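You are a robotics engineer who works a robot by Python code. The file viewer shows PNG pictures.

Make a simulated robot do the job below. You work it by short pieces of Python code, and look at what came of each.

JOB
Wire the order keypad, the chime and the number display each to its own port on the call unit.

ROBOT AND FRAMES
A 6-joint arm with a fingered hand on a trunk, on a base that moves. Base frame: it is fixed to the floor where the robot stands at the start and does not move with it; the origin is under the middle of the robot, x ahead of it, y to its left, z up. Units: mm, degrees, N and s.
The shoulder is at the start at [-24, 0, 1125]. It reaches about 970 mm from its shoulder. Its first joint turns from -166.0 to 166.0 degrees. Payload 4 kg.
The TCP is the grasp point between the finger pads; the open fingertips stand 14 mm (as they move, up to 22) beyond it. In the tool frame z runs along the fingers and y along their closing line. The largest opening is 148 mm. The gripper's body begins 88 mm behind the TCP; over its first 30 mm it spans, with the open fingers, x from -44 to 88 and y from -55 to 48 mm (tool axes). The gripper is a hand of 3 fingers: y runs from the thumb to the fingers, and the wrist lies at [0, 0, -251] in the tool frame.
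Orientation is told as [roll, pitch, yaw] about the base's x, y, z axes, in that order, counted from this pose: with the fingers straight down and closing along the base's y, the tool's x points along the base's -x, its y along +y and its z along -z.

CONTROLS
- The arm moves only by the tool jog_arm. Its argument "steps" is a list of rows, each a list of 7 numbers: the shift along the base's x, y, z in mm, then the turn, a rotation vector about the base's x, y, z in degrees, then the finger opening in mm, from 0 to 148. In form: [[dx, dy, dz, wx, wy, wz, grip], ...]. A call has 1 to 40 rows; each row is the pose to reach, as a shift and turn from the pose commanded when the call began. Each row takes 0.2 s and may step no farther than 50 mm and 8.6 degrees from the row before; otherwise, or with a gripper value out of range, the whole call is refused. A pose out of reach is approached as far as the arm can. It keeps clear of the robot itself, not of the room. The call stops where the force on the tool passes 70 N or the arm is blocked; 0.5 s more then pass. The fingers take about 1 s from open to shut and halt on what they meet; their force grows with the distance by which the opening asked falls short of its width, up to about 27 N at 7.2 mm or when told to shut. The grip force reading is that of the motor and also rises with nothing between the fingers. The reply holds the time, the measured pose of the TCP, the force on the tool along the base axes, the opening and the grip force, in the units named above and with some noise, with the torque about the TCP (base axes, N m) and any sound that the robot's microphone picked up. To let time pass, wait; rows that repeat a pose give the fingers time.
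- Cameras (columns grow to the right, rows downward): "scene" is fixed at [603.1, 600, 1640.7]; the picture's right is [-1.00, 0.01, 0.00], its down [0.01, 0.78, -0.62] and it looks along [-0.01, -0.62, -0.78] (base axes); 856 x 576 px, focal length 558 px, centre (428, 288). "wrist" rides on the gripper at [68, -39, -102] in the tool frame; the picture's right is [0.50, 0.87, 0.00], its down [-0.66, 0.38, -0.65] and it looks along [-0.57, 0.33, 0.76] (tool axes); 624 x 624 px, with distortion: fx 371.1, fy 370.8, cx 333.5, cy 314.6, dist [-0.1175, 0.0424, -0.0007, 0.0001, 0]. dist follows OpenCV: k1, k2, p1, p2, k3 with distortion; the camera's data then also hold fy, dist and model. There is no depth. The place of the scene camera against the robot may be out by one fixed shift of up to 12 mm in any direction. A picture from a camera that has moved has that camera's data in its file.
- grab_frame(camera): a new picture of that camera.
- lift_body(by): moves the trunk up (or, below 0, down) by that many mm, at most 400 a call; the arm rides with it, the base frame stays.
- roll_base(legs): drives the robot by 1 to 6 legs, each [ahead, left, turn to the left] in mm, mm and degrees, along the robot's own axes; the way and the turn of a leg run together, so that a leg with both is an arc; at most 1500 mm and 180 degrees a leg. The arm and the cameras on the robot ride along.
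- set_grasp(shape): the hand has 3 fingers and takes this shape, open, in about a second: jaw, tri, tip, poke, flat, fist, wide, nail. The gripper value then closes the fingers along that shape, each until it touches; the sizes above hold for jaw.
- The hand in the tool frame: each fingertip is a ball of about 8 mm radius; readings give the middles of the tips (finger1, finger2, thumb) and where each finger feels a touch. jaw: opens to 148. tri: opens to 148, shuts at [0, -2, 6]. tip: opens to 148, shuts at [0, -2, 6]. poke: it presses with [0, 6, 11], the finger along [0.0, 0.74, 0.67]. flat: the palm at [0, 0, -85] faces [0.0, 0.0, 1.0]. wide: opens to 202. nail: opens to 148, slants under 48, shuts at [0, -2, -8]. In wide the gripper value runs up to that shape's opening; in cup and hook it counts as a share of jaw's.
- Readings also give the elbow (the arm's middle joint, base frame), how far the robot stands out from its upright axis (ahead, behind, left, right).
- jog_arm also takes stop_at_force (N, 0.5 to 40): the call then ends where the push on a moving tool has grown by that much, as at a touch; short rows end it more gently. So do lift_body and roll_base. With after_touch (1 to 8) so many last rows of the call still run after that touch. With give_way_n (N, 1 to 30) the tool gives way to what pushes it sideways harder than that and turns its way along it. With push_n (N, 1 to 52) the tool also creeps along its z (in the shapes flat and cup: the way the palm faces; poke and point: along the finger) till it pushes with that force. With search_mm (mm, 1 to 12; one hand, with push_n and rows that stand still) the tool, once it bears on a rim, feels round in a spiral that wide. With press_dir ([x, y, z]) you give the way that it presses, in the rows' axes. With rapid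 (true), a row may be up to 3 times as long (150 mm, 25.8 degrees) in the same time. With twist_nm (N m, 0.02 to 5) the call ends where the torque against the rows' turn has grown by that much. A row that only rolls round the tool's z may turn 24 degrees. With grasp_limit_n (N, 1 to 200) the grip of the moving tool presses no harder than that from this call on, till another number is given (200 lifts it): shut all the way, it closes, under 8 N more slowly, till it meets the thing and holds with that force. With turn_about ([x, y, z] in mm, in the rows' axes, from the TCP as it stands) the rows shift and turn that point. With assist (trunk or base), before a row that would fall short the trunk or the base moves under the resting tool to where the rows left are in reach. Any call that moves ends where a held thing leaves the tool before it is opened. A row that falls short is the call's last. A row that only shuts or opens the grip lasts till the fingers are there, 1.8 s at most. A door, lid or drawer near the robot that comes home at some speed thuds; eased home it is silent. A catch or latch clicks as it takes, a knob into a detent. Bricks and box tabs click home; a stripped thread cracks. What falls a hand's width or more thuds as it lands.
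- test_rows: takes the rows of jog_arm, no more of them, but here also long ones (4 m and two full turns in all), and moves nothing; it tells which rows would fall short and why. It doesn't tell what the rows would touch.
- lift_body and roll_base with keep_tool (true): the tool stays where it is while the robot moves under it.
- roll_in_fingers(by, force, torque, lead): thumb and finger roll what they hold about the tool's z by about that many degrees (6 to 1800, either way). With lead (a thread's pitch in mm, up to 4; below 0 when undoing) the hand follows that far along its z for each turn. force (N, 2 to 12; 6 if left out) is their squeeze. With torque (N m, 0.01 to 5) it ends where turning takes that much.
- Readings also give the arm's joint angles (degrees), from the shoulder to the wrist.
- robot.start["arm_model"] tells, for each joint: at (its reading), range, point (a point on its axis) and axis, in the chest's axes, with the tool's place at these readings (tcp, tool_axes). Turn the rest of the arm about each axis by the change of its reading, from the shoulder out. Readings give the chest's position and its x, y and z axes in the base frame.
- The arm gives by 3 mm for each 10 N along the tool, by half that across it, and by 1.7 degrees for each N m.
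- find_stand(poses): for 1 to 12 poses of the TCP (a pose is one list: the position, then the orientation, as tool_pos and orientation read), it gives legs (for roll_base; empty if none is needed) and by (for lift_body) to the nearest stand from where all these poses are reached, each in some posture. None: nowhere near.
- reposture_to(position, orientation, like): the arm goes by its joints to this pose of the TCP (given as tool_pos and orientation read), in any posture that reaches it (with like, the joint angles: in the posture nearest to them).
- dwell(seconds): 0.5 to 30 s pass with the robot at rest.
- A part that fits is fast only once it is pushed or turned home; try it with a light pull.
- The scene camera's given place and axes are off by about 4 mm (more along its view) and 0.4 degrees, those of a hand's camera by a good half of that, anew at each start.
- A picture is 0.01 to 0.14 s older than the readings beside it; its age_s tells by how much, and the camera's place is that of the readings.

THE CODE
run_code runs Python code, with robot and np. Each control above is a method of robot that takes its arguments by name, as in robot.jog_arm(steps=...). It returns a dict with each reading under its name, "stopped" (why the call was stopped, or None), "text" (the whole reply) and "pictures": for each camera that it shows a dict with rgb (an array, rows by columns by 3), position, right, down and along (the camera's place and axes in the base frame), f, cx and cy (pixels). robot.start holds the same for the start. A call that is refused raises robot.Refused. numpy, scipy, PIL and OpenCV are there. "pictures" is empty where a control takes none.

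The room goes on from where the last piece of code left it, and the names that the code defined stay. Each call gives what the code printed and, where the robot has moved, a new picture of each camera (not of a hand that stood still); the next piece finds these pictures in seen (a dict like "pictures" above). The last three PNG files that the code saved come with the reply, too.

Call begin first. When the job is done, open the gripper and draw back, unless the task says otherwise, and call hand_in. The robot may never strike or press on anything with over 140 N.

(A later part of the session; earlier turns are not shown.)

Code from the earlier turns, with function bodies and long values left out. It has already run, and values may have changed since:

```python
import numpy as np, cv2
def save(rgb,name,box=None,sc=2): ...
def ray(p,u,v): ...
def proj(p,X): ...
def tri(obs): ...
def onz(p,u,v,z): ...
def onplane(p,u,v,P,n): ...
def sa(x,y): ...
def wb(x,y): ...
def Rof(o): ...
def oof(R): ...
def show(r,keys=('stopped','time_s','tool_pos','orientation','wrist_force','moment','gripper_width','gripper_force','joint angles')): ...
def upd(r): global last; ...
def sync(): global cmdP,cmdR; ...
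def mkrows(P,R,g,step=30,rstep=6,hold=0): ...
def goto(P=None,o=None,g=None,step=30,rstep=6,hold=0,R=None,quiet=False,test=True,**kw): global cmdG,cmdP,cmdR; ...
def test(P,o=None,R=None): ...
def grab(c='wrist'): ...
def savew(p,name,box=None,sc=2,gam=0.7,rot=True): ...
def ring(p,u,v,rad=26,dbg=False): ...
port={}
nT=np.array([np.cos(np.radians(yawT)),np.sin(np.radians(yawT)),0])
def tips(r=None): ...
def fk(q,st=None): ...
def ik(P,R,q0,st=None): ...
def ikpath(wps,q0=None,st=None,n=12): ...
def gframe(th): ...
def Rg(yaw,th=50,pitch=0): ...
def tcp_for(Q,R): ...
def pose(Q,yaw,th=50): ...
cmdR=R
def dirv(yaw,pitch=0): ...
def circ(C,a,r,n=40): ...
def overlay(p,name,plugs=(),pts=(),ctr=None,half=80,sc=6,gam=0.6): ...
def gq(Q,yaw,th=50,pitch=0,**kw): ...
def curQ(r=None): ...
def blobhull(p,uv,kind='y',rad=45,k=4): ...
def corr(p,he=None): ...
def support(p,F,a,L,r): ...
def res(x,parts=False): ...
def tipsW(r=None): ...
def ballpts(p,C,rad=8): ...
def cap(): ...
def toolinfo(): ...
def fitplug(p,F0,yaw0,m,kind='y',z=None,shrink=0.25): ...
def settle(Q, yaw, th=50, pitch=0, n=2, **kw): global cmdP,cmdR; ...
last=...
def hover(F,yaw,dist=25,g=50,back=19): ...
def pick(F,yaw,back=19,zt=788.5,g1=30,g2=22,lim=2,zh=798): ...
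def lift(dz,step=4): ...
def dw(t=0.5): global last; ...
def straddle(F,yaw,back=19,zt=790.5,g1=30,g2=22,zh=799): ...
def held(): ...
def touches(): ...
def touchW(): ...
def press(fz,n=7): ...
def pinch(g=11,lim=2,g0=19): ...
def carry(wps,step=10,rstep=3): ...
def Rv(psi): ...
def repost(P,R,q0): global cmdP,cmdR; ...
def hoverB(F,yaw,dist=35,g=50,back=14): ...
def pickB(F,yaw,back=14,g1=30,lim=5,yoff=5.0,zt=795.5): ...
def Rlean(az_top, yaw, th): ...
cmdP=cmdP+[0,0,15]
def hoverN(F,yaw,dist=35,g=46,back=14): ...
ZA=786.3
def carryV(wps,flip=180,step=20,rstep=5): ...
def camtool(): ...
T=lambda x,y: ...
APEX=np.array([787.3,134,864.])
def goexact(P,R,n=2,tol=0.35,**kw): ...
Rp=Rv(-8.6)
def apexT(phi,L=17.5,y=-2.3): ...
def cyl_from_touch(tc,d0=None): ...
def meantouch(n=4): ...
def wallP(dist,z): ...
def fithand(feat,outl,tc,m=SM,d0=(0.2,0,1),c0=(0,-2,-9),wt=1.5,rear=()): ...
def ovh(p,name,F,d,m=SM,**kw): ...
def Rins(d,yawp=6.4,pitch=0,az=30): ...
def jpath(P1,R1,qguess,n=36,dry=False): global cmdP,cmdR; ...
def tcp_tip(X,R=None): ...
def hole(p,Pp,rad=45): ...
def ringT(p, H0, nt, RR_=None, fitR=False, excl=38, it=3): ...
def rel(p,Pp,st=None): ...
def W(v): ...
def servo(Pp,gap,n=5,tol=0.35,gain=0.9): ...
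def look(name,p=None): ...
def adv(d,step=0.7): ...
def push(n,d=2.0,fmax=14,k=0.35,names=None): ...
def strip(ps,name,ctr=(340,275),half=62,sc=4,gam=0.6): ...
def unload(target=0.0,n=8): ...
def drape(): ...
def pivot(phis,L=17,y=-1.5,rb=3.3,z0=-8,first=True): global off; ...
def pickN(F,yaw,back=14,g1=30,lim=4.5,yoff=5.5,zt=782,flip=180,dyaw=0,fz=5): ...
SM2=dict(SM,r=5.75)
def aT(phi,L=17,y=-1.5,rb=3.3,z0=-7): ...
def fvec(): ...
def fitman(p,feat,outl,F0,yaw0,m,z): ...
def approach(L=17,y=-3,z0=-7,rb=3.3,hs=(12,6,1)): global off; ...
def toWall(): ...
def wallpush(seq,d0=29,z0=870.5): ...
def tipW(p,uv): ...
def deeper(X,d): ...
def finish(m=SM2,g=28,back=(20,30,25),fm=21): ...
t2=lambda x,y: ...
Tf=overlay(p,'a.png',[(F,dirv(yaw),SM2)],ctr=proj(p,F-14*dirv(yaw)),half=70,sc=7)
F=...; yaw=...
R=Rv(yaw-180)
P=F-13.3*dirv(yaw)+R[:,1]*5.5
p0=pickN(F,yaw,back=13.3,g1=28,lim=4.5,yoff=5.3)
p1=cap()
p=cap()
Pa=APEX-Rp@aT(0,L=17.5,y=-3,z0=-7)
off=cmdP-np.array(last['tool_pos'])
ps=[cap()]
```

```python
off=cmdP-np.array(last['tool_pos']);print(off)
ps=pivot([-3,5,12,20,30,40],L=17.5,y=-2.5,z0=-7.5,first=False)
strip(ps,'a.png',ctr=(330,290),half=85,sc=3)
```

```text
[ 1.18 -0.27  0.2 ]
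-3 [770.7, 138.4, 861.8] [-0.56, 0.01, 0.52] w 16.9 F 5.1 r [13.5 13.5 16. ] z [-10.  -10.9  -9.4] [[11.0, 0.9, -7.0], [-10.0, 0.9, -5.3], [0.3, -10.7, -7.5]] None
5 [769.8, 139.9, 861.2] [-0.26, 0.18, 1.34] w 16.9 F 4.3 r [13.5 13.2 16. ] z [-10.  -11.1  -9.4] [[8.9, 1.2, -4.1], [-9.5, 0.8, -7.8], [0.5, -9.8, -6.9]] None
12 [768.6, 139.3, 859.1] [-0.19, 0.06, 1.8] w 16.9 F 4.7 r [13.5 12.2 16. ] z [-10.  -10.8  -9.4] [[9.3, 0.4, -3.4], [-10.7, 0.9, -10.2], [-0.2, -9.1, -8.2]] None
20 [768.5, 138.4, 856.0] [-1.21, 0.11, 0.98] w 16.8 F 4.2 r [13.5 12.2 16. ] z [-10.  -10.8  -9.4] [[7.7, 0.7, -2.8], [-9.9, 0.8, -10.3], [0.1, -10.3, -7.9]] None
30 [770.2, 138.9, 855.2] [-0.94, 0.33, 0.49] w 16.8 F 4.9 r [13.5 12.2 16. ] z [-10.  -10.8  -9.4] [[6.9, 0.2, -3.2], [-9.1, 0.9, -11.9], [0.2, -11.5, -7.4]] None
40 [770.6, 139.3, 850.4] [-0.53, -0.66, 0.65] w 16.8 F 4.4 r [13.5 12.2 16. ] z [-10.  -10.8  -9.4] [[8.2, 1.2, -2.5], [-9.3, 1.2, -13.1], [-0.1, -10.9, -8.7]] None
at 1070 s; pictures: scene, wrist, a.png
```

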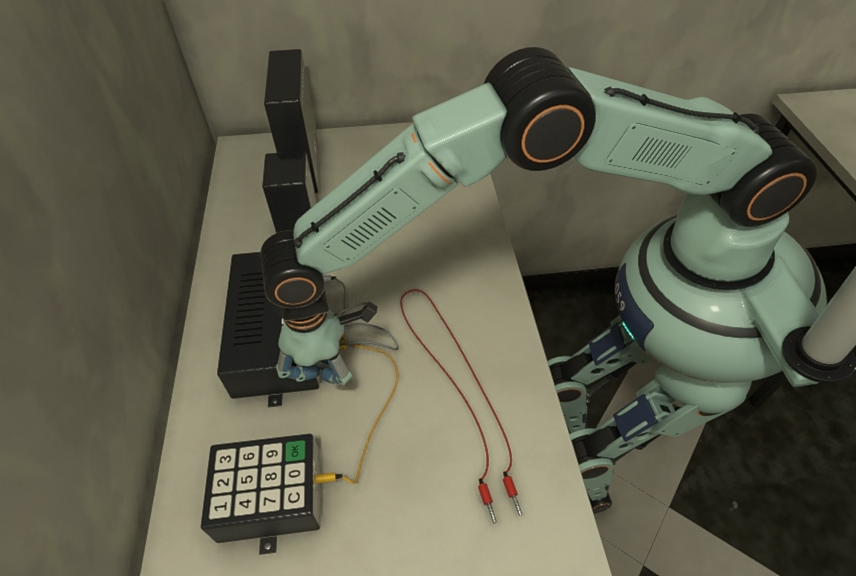

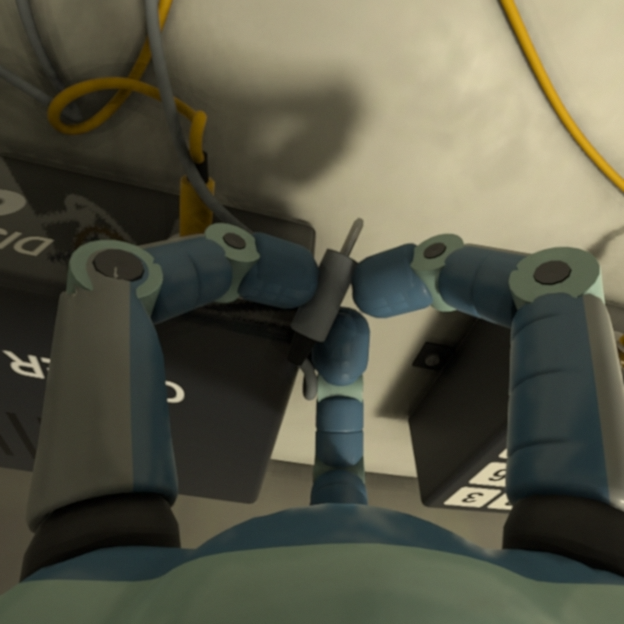

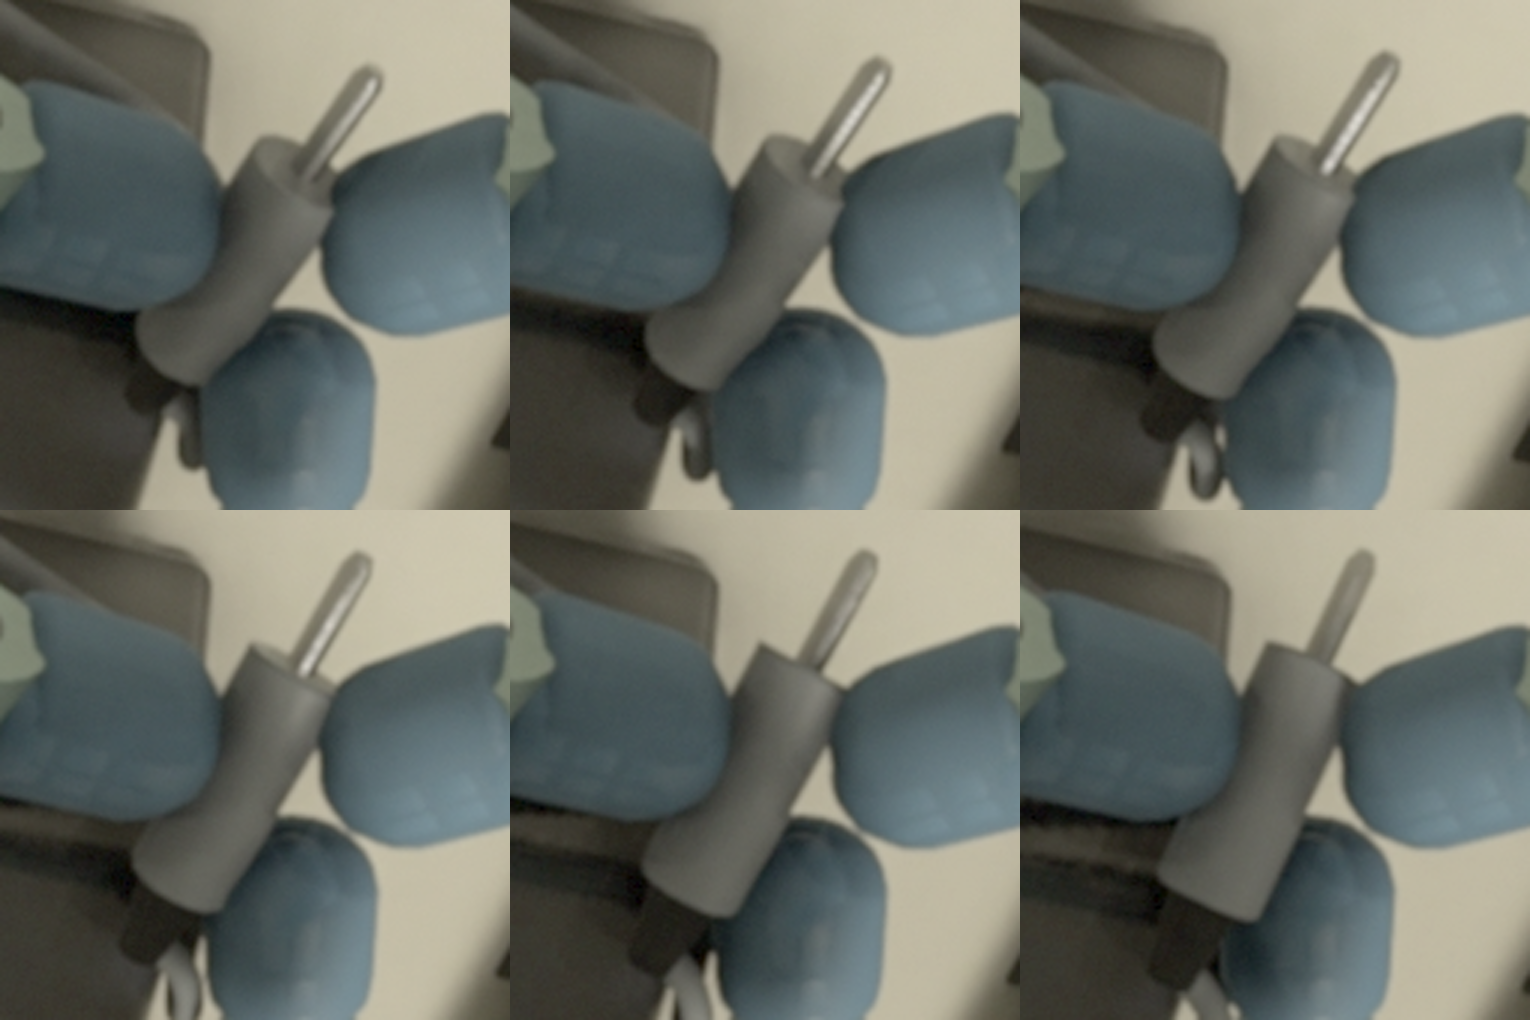

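```python
ps=pivot([45,50],L=17.5,y=-2.7,z0=-7.5,first=False)
toWall()
tc=meantouch(3);print(tc,tips());p=cap()
strip(ps,'b.png',ctr=(330,290),half=85,sc=3)
Tf=overlay(p,'a.png',ctr=(335,285),half=90,sc=6)
```

```text
45 [771.8, 138.9, 848.7] [-1.13, 0.02, 0.36] w 16.8 F 4.3 r [13.5 12.2 16. ] z [-10.  -10.8  -9.4] [[7.5, 0.6, -3.1], [-8.6, 1.0, -12.7], [-0.3, -10.1, -9.1]] None
50 [772.9, 138.5, 847.9] [-0.85, 0.0, 0.56] w 16.8 F 4.7 r [13.5 12.2 16. ] z [-10.  -10.8  -9.4] [[7.6, 0.9, -2.4], [-7.8, 1.4, -14.1], [0.6, -9.2, -9.1]] None
w 16.7 F 4.7 r [13.5 13.6 16. ] z [-10.  -10.4  -9.4] [[7.5, 0.3, -3.1], [-7.9, 0.8, -13.6], [-0.3, -10.7, -8.7]]
w 16.7 F 4.5 r [13.5 13.6 16. ] z [-10.  -10.4  -9.4] [[8.1, 0.2, -3.1], [-7.9, 0.8, -12.9], [0.1, -10.4, -8.5]]
[745.3, 120.9, 892.5] [-6.5, 44.3, 0.0, 76.3, -0.9, 51.7, -7.2] w 16.7 F 4.8 r [13.5 13.6 16. ] z [-10.  -10.4  -9.4] None
[744.9, 121.0, 892.5] [-6.6, 44.3, 0.0, 76.4, -1.1, 51.7, 53.2] w 16.7 F 4.6 r [13.5 13.6 16. ] z [-10.  -10.4  -9.4] None
[745.3, 120.6, 892.3] [-6.6, 44.2, 0.0, 76.5, -1.4, 51.4, 108.7] w 16.7 F 4.5 r [13.5 13.6 16. ] z [-10.  -10.4  -9.4] None
[[  7.53   0.8   -2.83]
 [ -7.87   0.7  -13.03]
 [ -0.1   -9.93  -9.23]] w 16.7 F 4.8 r [13.5 13.6 16. ] z [-10.  -10.4  -9.4]
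at 1084 s; pictures: scene, wrist, b.png, a.png
```

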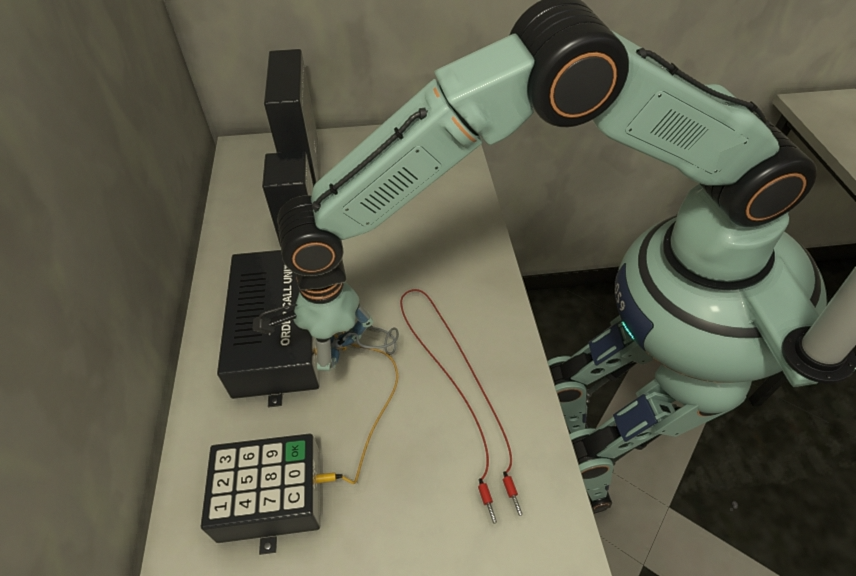

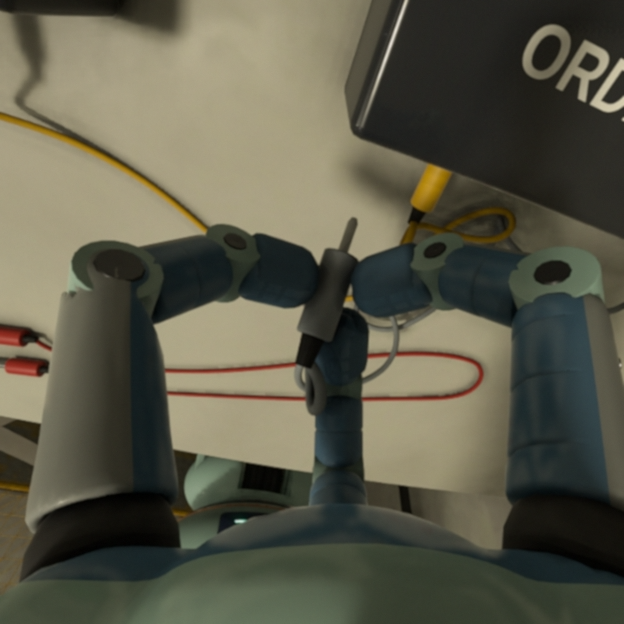

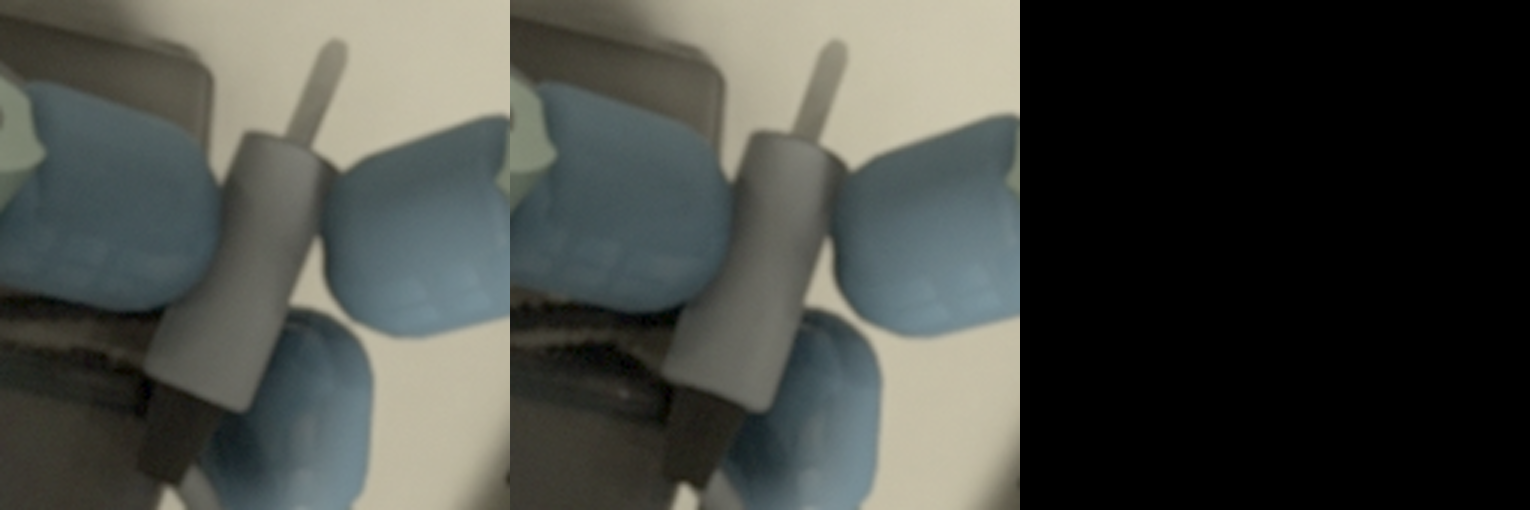

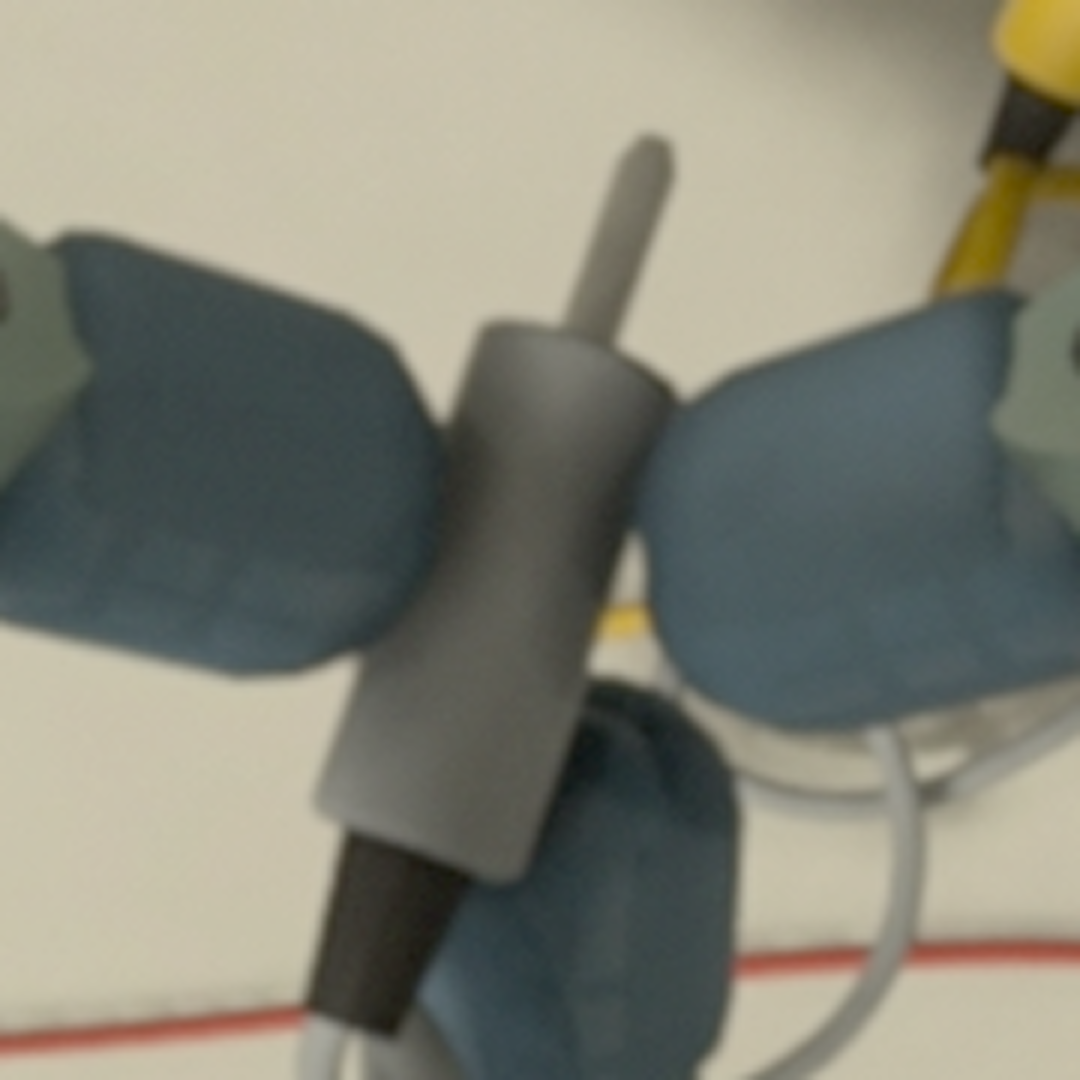

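```python
Fh,dh=fithand([(-12.25,Tf(646,164),1),(27.5,Tf(412,845),0.7),(36.5,Tf(352,1022),0.5)],[Tf(480,328),Tf(680,402),Tf(312,805),Tf(520,878),Tf(590,338)],tc,m=SM2,d0=(0.8,0,0.6))
ps=wallpush([(20,871.5),(17,872.5),(14,873.5),(11.5,874.5)],d0=27,z0=871)
strip(ps,'a.png',ctr=(338,290),half=90,sc=3)
```

```text
F [11.3  -4.36  0.12] tip [21.11 -4.98 10.09] d [ 0.7  -0.04  0.71] tilt 44.6 az -4 res [ 0.1  -0.25 -0.1   0.85  0.26 -0.41 -0.31  0.38 -0.31  0.13  0.04 -1.15  0.37  0.98]
stations [5.0, 23.0, 14.4]
[ 2.96 -1.08  1.2 ] [0.04, 0.0, -0.44]
20 [770.3, 102.0, 871.3] [-0.06, 0.02, -0.31] w 13.7 F 4.2 r [11.8 12.  16. ] z [-8.6 -9.9 -9.4] [[8.2, 0.5, -1.6], [-6.7, 2.1, -12.4], [-0.6, -10.0, -7.5]] None
17 [774.4, 101.8, 873.7] [0.07, -0.09, -0.28] w 10.5 F 4.3 r [10.9 11.8 14.1] z [-10.   -8.9  -7.6] [[4.1, 1.2, -3.8], [-5.4, 1.3, -10.9], [-0.5, -9.2, -6.4]] None
14 [777.0, 101.7, 874.1] [0.02, 0.13, 0.03] w 10.4 F 4.6 r [11.4 10.7 14.1] z [-9.7 -9.6 -7.6] [[6.2, 0.5, -3.8], [-5.3, 0.7, -10.7], [0.3, -8.7, -7.3]] None
11.5 [778.8, 101.6, 875.3] [-0.21, 0.19, -0.34] w 10.4 F 4.6 r [11.4 10.7 14.1] z [-9.7 -9.6 -7.6] [[5.3, 0.4, -4.5], [-5.3, 1.0, -10.1], [-0.5, -8.7, -7.0]] None
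w 10.4 F 4.6 r [11.4 10.7 14.1] z [-9.7 -9.6 -7.6] [[5.0, 0.7, -4.3], [-4.9, 1.6, -9.7], [0.0, -9.5, -7.4]]
at 1095 s; pictures: scene, wrist, a.png
```

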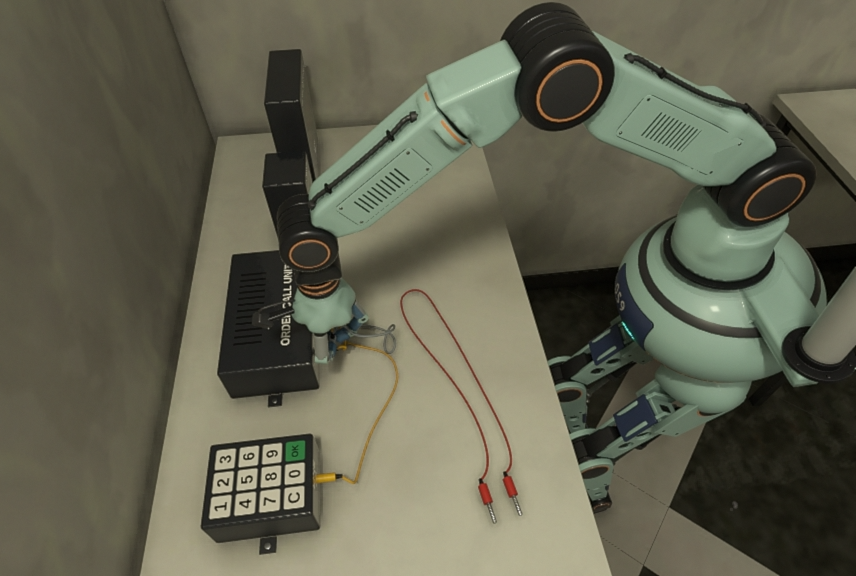

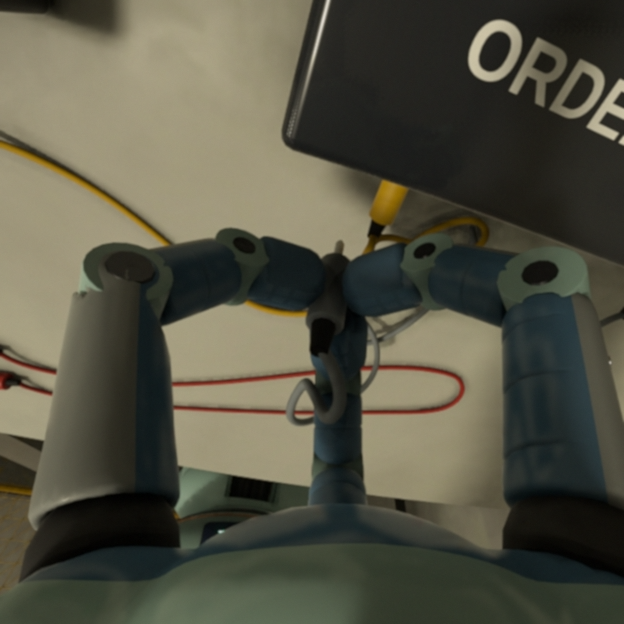

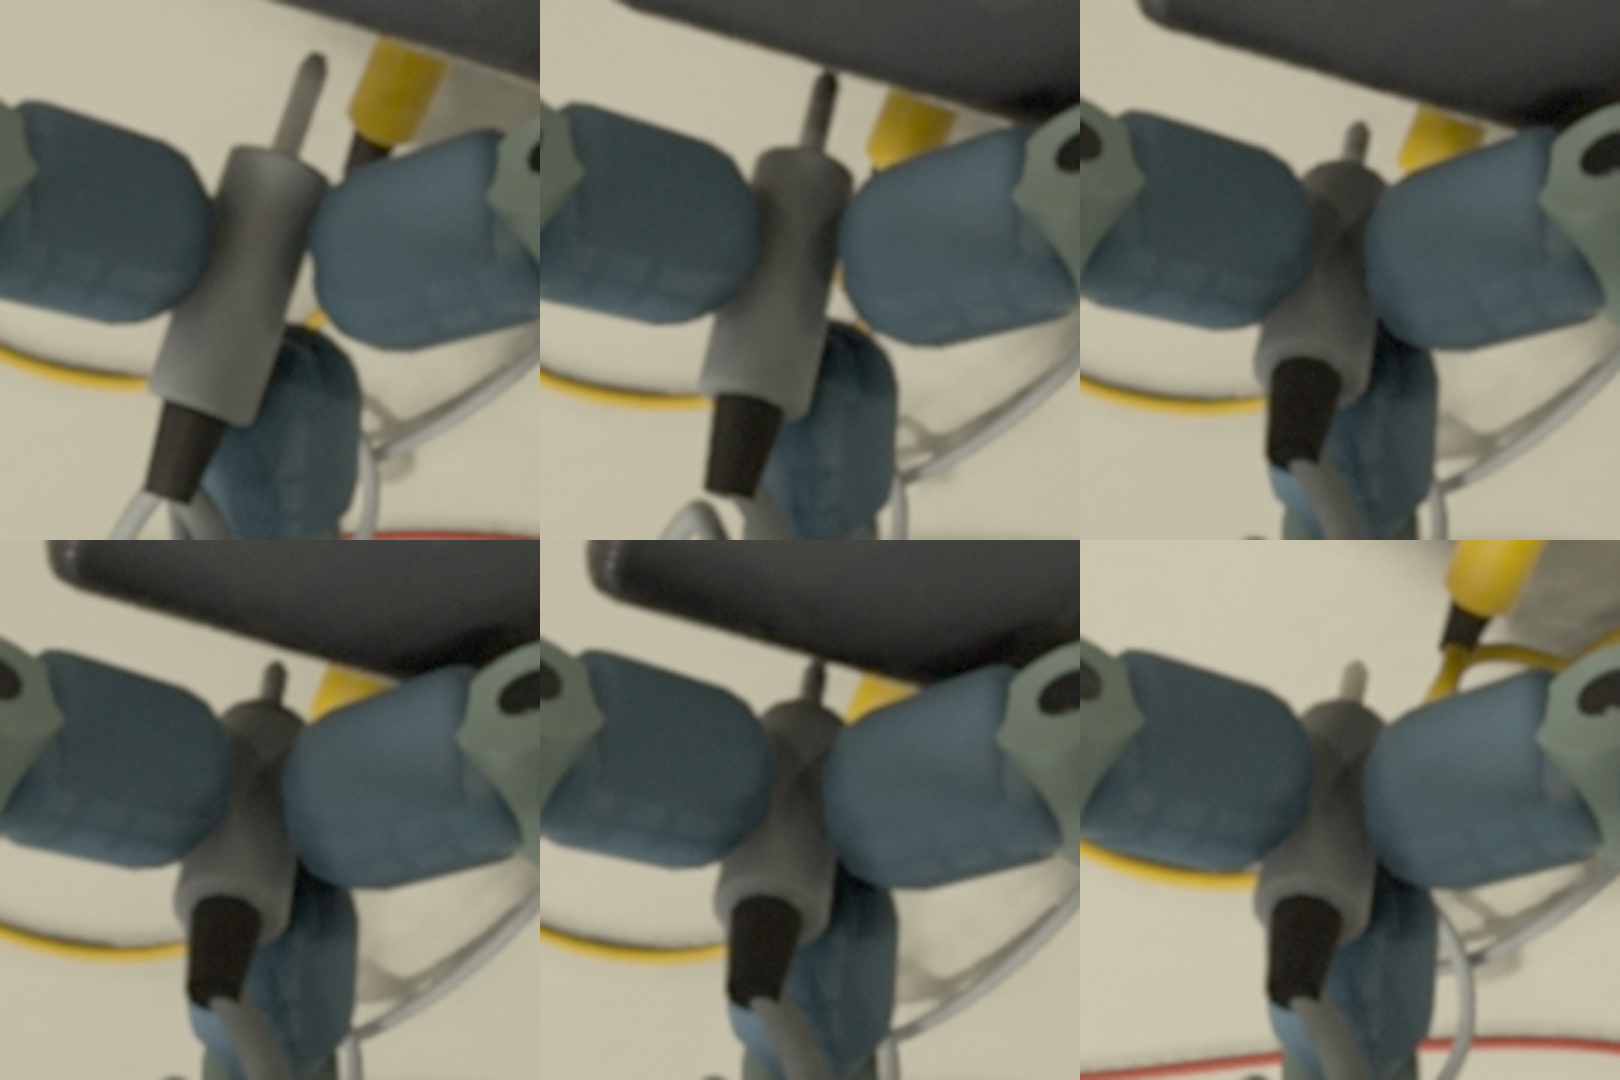

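```python
goto(hold=5,quiet=True,grasp_limit_n=10);dw(0.8);print(tips(),touches())
for P_ in [[720,60,895],[705,-80,895],[715,-250,890]]:
    r=goto(P_,step=12,hold=3,quiet=True);print(r['tool_pos'],r['mean force'],tips(),r['joint angles'])
    if np.linalg.norm(r['mean force'])>2:break
tc=meantouch(4);print(tc,tips());p=cap()
Tf=overlay(p,'a.png',ctr=(335,295),half=90,sc=6,gam=0.5)
```

```text
w 8.2 F 10.4 r [10.  10.  12.7] z [ -8.1 -10.   -7.7] [[4.4, 1.4, -3.6], [-5.1, 0.7, -6.5], [0.2, -9.6, -4.1]]
[717.7, 60.5, 896.0] [-0.02, 0.14, 0.24] w 8.2 F 10.2 r [10.  10.  12.7] z [ -8.1 -10.   -7.7] [-1.4, 38.8, 0.0, 87.0, -0.5, 46.2, 103.4]
[703.2, -79.7, 896.7] [0.1, -0.35, -0.09] w 8.2 F 10.3 r [10.  10.  12.7] z [ -8.1 -10.   -7.7] [13.1, 37.0, 0.0, 91.2, 2.3, 44.1, 87.0]
[714.8, -247.8, 890.9] [0.02, 0.23, -0.26] w 8.0 F 10.2 r [10.  10.  12.7] z [ -8.1 -10.   -7.7] [29.0, 45.2, 0.0, 76.6, 4.7, 51.3, 70.0]
[[ 5.28  1.05 -3.48]
 [-5.1   1.15 -6.53]
 [-0.05 -9.15 -3.92]] w 8.0 F 9.8 r [10.  10.  12.7] z [ -8.1 -10.   -7.7]
at 1107 s; pictures: scene, wrist, a.png
```

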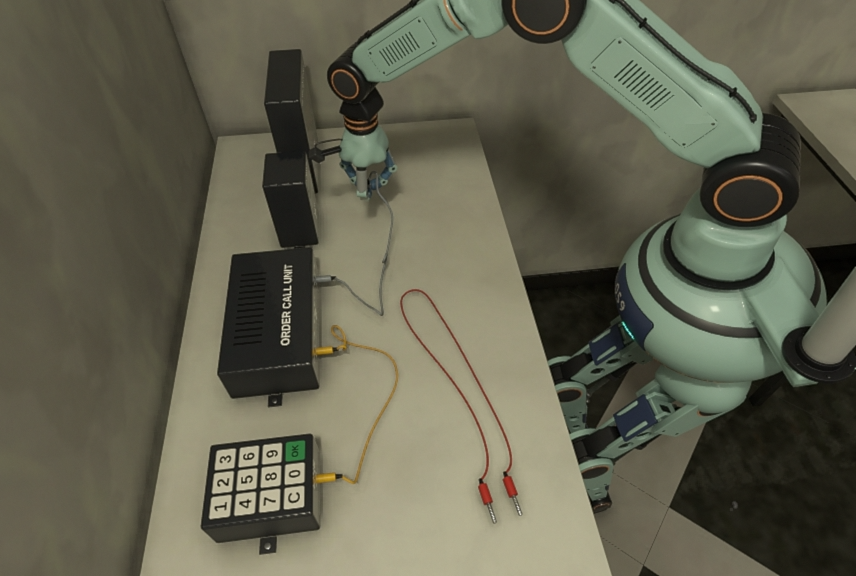

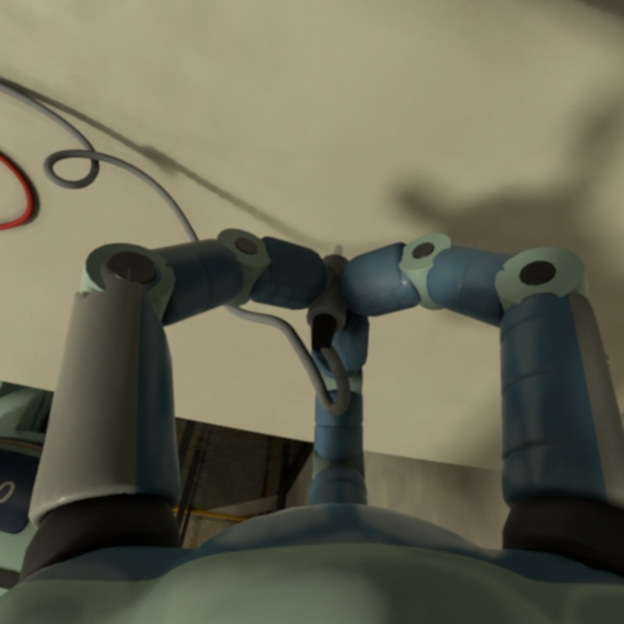

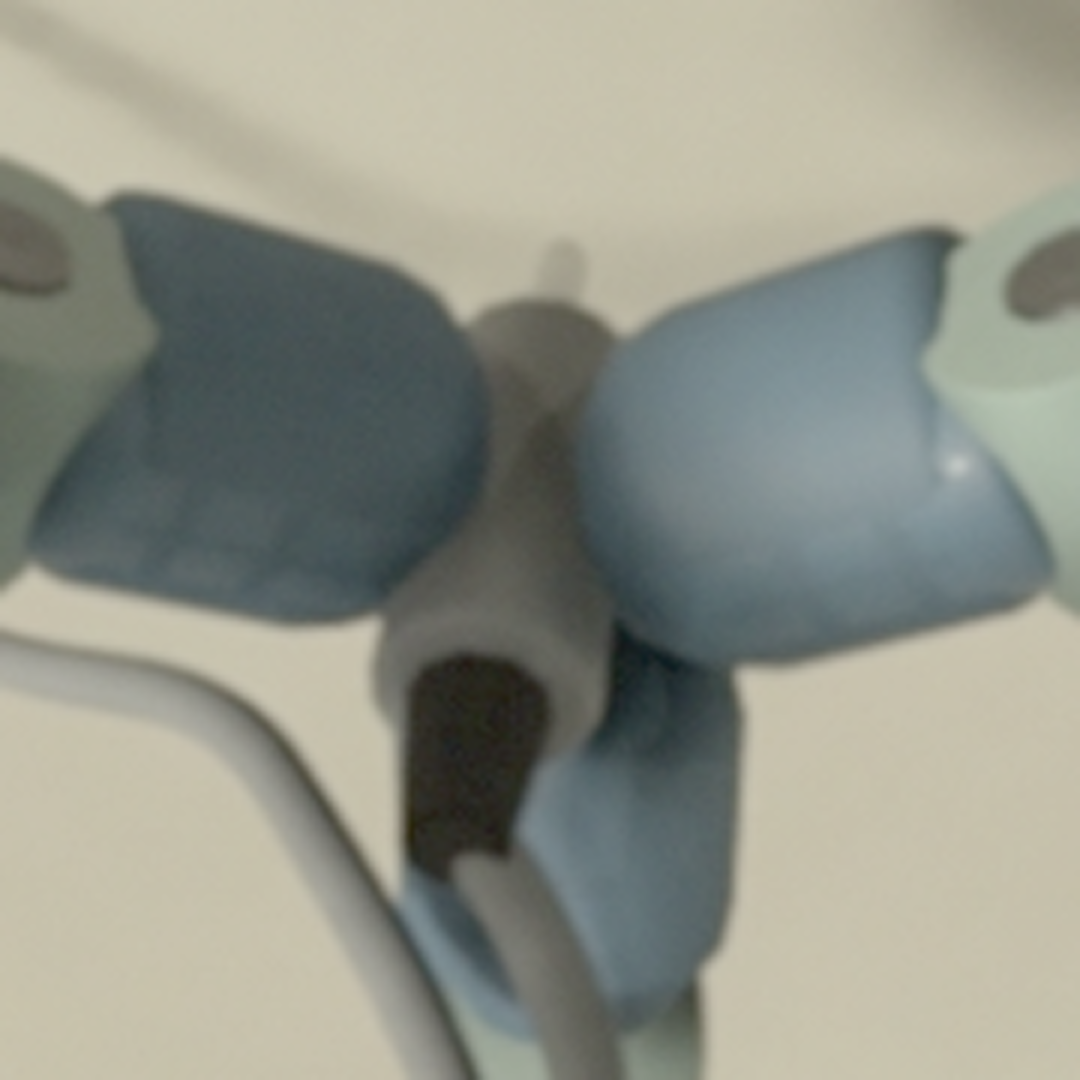

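```python
feat=[(-12.25,Tf(562,264),1),(36.5,Tf(457,845),0.5),(27.5,Tf(484,692),0.5)];outl=[Tf(470,325),Tf(545,299),Tf(615,340),Tf(371,675),Tf(606,700),Tf(570,755),Tf(395,730)]
Fh,dh=fithand(feat,outl,tc,m=SM2,wt=1.0)
fithand(feat,outl,tc,m=SM2,wt=0.01)
ovh(p,'b.png',Fh,dh,m=SM2,ctr=(335,295),half=90,sc=6)
Pp=port['C'];tipT=deeper(Fh+14*dh,1.0);print(tipT)
Ri=Rins(dh);print(Ri.round(2));
print(ik(tcp_tip(Pp-nT*25,Ri),Ri,[30,63,0,100,-25,-87,60]),ik(tcp_tip(Pp+nT*14,Ri),Ri,[30,63,0,100,-25,-87,60]))
```

```text
F [ 1.43 -0.9   8.62] tip [ 2.63  0.   22.54] d [0.09 0.06 0.99] tilt 6.2 az 37 res [-0.32  0.42  0.49 -1.23  0.11  0.61 -0.62 -0.   -0.91  0.5   0.95 -0.38 -0.82 -0.18  0.27  1.68]
stations [11.6, 15.5, 13.1]
F [ 1.04 -0.61  9.36] tip [ 2.38  0.25 23.27] d [0.1  0.06 0.99] tilt 6.5 az 33 res [-0.12  0.24  0.51 -1.14  0.15  0.7  -0.41  0.13 -0.9   0.77  1.04 -0.37 -0.66  0.   -0.    0.02]
stations [12.2, 16.3, 13.8]
[ 2.2   0.26 23.4 ]
[[ 0.03  0.16  0.99]
 [ 0.51 -0.85  0.12]
 [ 0.86  0.5  -0.11]]
(array([ 39.,  70.,   0.,  93., -41., -78.,  71.]), 0.0) (array([ 37.,  71.,   0.,  87., -39., -74.,  74.]), 0.0)
at 1107 s; pictures: b.png
```

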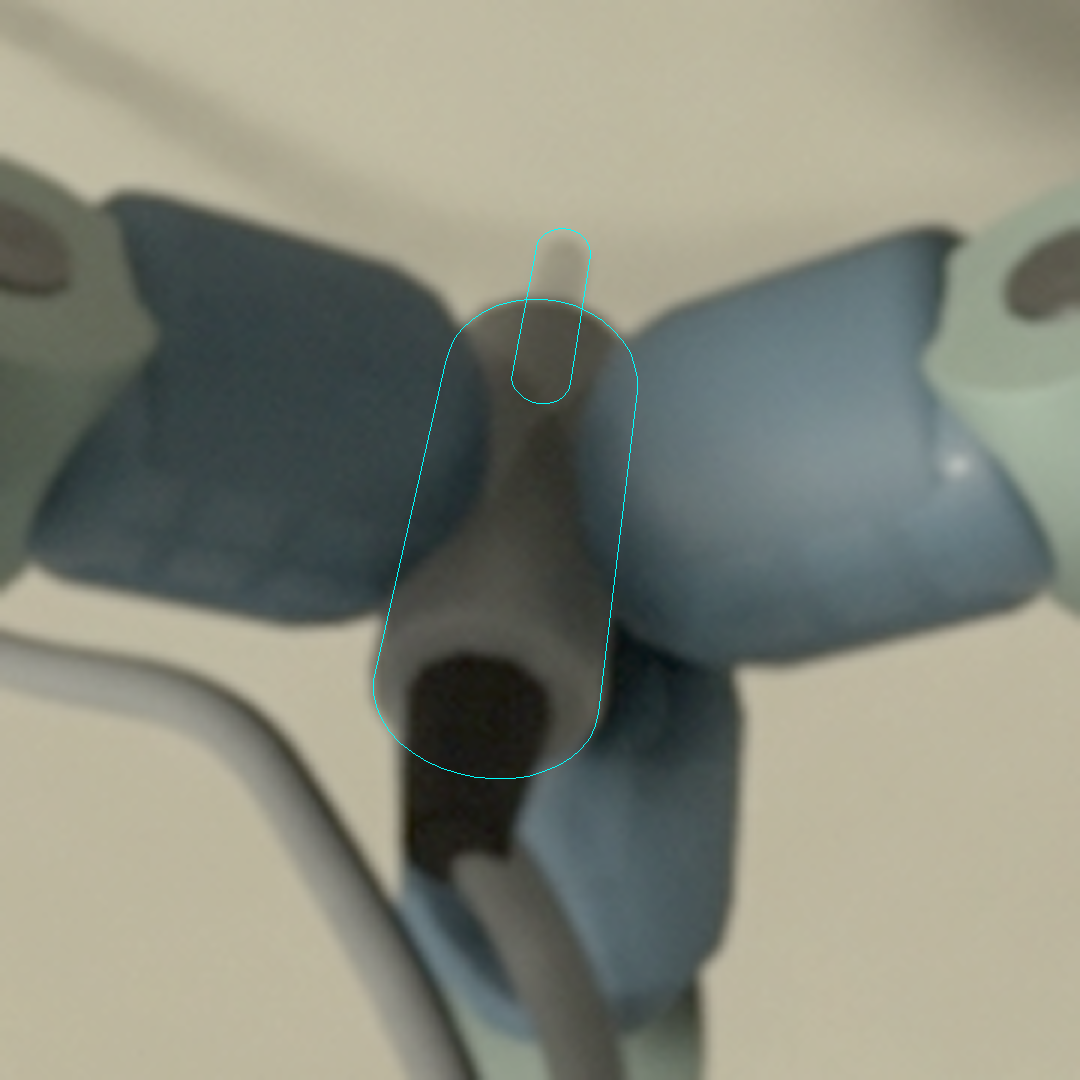

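```python
tipT=deeper(Fh+14*dh,1.5)
P1=tcp_tip(Pp-nT*70,Ri)+[0,0,45];print(P1)
r=jpath(P1,Ri,[39,65,0,100,-41,-80,70],n=30)
print(tips(),touches())
if r and not r['stopped']:
    r=goto(tcp_tip(Pp-nT*25,Ri),R=Ri,step=5,hold=3,quiet=True,stop_at_force=4);print(r['stopped'],last['tool_pos'],last['orientation'],last['joint angles'],last.get('mean force'),tips(),touches())
    p=cap();print(rel(p,Pp));Tf=ovh(p,'b.png',Fh,dh,m=SM2,ctr=(335,295),half=90,sc=6,gam=0.5)
```

```text
[ 737.52 -265.21  870.47]
jpath [29. 46.  0. 76.  5. 52. 70.] -> [ 43.  62.   0. 105. -45. -82.  69.]
max step 4.2
every row is in reach
{'stopped': None, 'time_s': 1113.6, 'tool_pos': [735.4, -265.1, 870.8], 'orientation': [78.7, 59.1, -92.2], 'wrist_force': [-0.6, -0.2, -0.5], 'moment': [-0.02, -0.03, 0.01], 'gripper_width': 7.8, 'gripper_force': 10.2, 'joint angles': [43.3, 62.1, 0.0, 104.9, -45.0, -82.7, 68.6]}
w 7.8 F 10.2 r [10.5 10.2 12.7] z [-9.2 -9.  -7.7] [[4.9, 0.8, -4.0], [-5.0, 1.1, -6.4], [-0.6, -8.2, -5.2]]
None [781.6, -259.1, 826.1] [78.7, 59.1, -92.3] [39.3, 69.7, 0.0, 93.3, -41.4, -79.0, 70.6] [0.15, -0.04, -0.47] w 7.8 F 9.5 r [10.5 10.2 12.7] z [-9.2 -9.  -7.7] [[4.8, 0.9, -4.1], [-4.0, 0.6, -6.0], [-0.2, -7.2, -5.4]]
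(array([ 4.1 ,  1.92, 48.51]), array([24.81,  0.2 ,  0.11]), 73, np.float64(0.03301475978964419))
at 1117 s; pictures: scene, wrist, b.png
```

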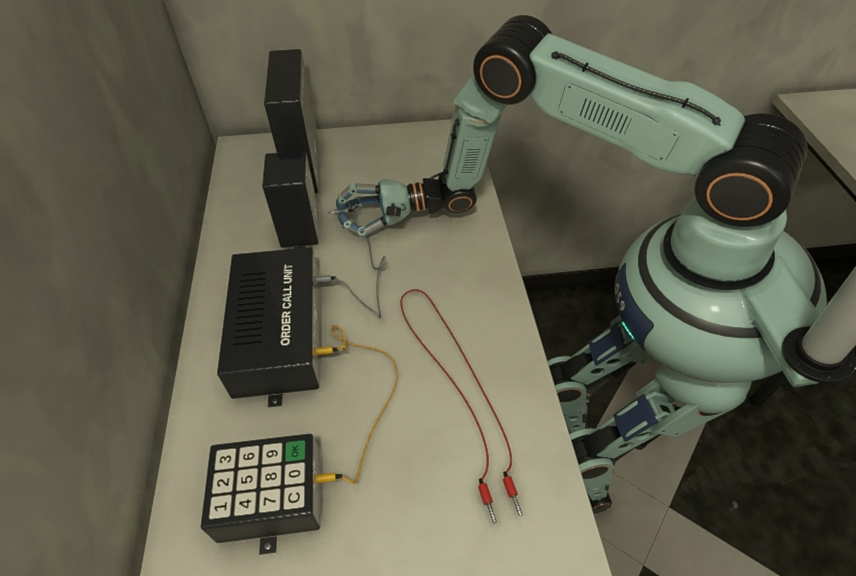

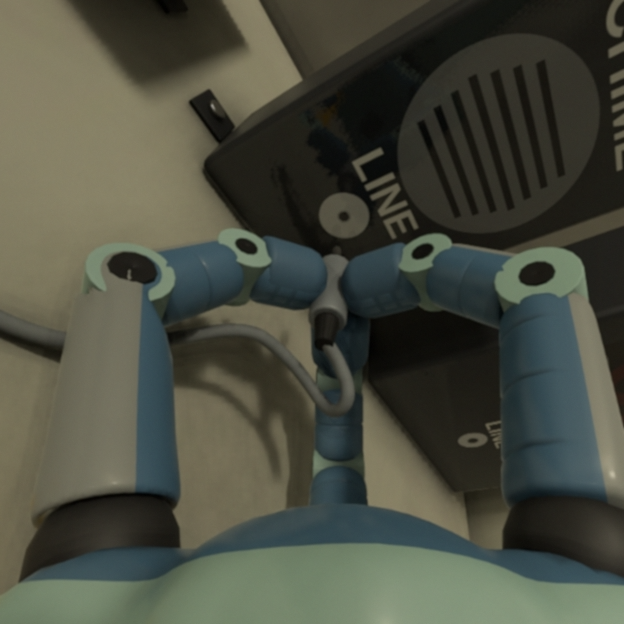

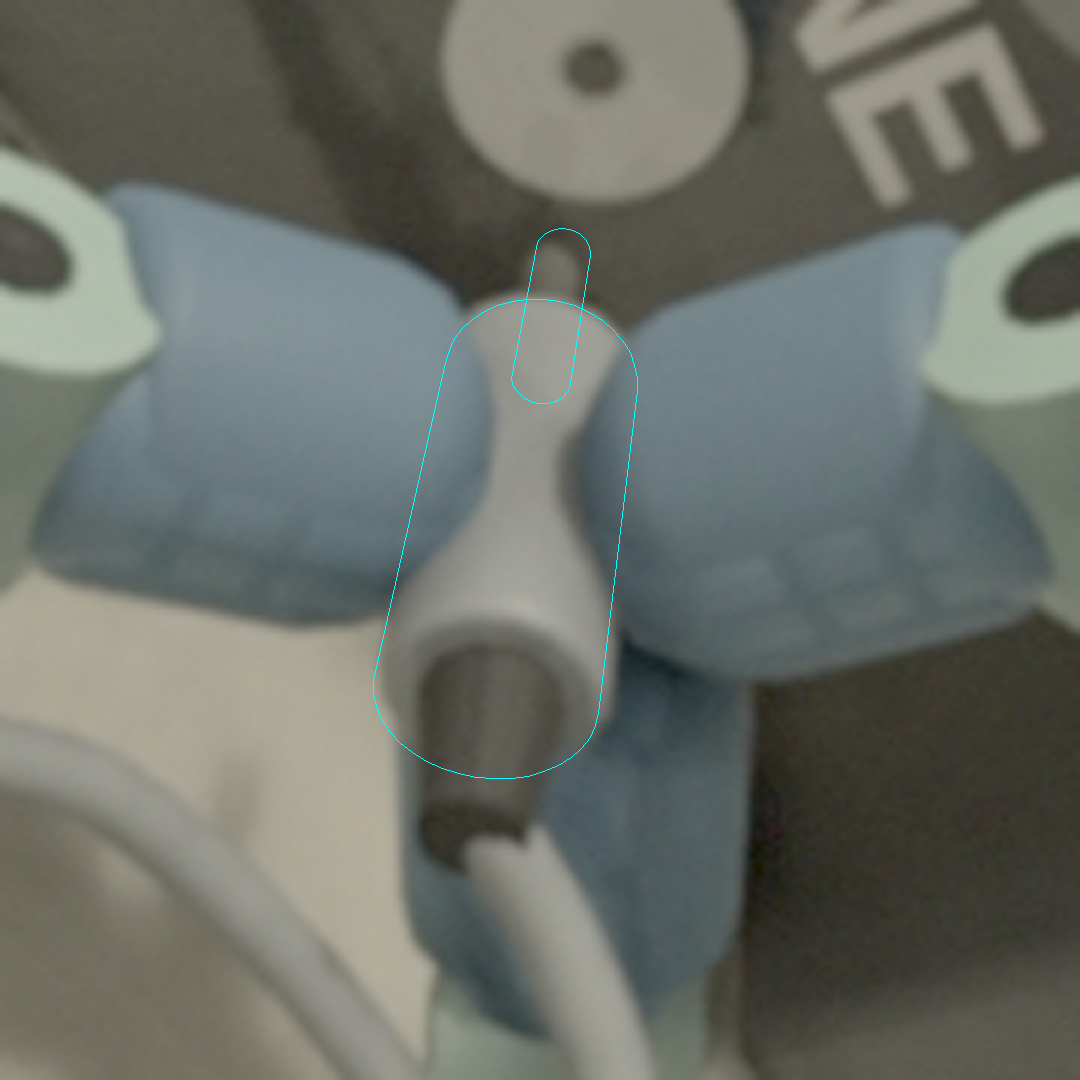

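```python
tc=meantouch(3)
feat=[(-12.25,Tf(551,268),1),(36.5,Tf(474,832),0.5),(27.5,Tf(496,686),0.5)];outl=[Tf(462,318),Tf(540,295),Tf(618,340),Tf(378,670),Tf(618,690),Tf(606,725),Tf(392,720)]
Fh,dh=fithand(feat,outl,tc,m=SM2,wt=0.7);tipT=deeper(Fh+14*dh,1.5);print(tipT,cmdR@dh)
Ri=Rins(dh,pitch=-2);print(Ri.round(2))
goto(tcp_tip(Pp-nT*16,Ri),R=Ri,step=3,rstep=1,hold=3,quiet=True,stop_at_force=4)
p,H,v=servo(Pp,9,n=2);p,H,v=servo(Pp,3);look('b.png',p)
ps=[p,adv(2.5)]
for d_ in [2,1.5,1.5]:
    if np.linalg.norm(fvec())<3: ps.append(adv(d_))
strip(ps,'a.png',ctr=(337,262),half=45,sc=6,gam=0.5)
```

```text
F [ 1.77 -1.46  7.9 ] tip [ 2.55 -0.81 21.87] d [0.06 0.05 1.  ] tilt 4.1 az 39 res [-0.29 -0.19  0.45 -0.59 -0.02  0.71  0.32  0.16 -0.28  0.81  1.08  0.21 -0.08 -0.82  0.55  0.12]
stations [11.9, 14.1, 13.7]
[ 1.9  -0.43 23.16] [ 0.99  0.11 -0.04]
[[ 0.03  0.16  0.99]
 [ 0.51 -0.85  0.12]
 [ 0.86  0.5  -0.11]]
rel [15.77 -0.04 -0.14] 73 0.038 [-0.17, 0.02, 0.03]
rel [ 9.91 -0.17 -0.01] 73 0.036 [0.15, 0.07, 0.13]
rel [ 9.88 -0.15 -0.  ] 73 0.035 [0.15, 0.07, 0.13]
rel [ 4.43 -0.27 -0.08] 54 0.02 [0.22, 0.27, -0.19]
rel [ 3.44 -0.15 -0.01] 54 0.019 [0.2, -0.32, 0.34]
adv 2.5 rel [0.92 0.11 0.53] 50 F [ 0.09 -0.04 -0.24] w 7.7 F 10.4 r [ 9.5 10.1 12.7] z [ -9.3 -10.   -7.7] None []
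adv 2 rel [-0.13  0.09  0.04] 47 F [-1.24  0.73  0.72] w 7.4 F 9.8 r [ 9.2 10.1 12.9] z [-9.8 -8.9 -7.1] None []
adv 1.5 rel [-0.96 -0.61  0.26] 44 F [-1.76  0.08  1.68] w 7.4 F 10.1 r [ 9.2 10.1 12.9] z [-9.8 -8.9 -7.1] None []
adv 1.5 rel [-3.1  -0.48 -0.14] 40 F [-2.91  0.61  0.81] w 7.4 F 10.0 r [ 9.2 10.3 12.9] z [ -9.8 -10.3  -7.1] None []
at 1129 s; pictures: scene, wrist, b.png, a.png
```

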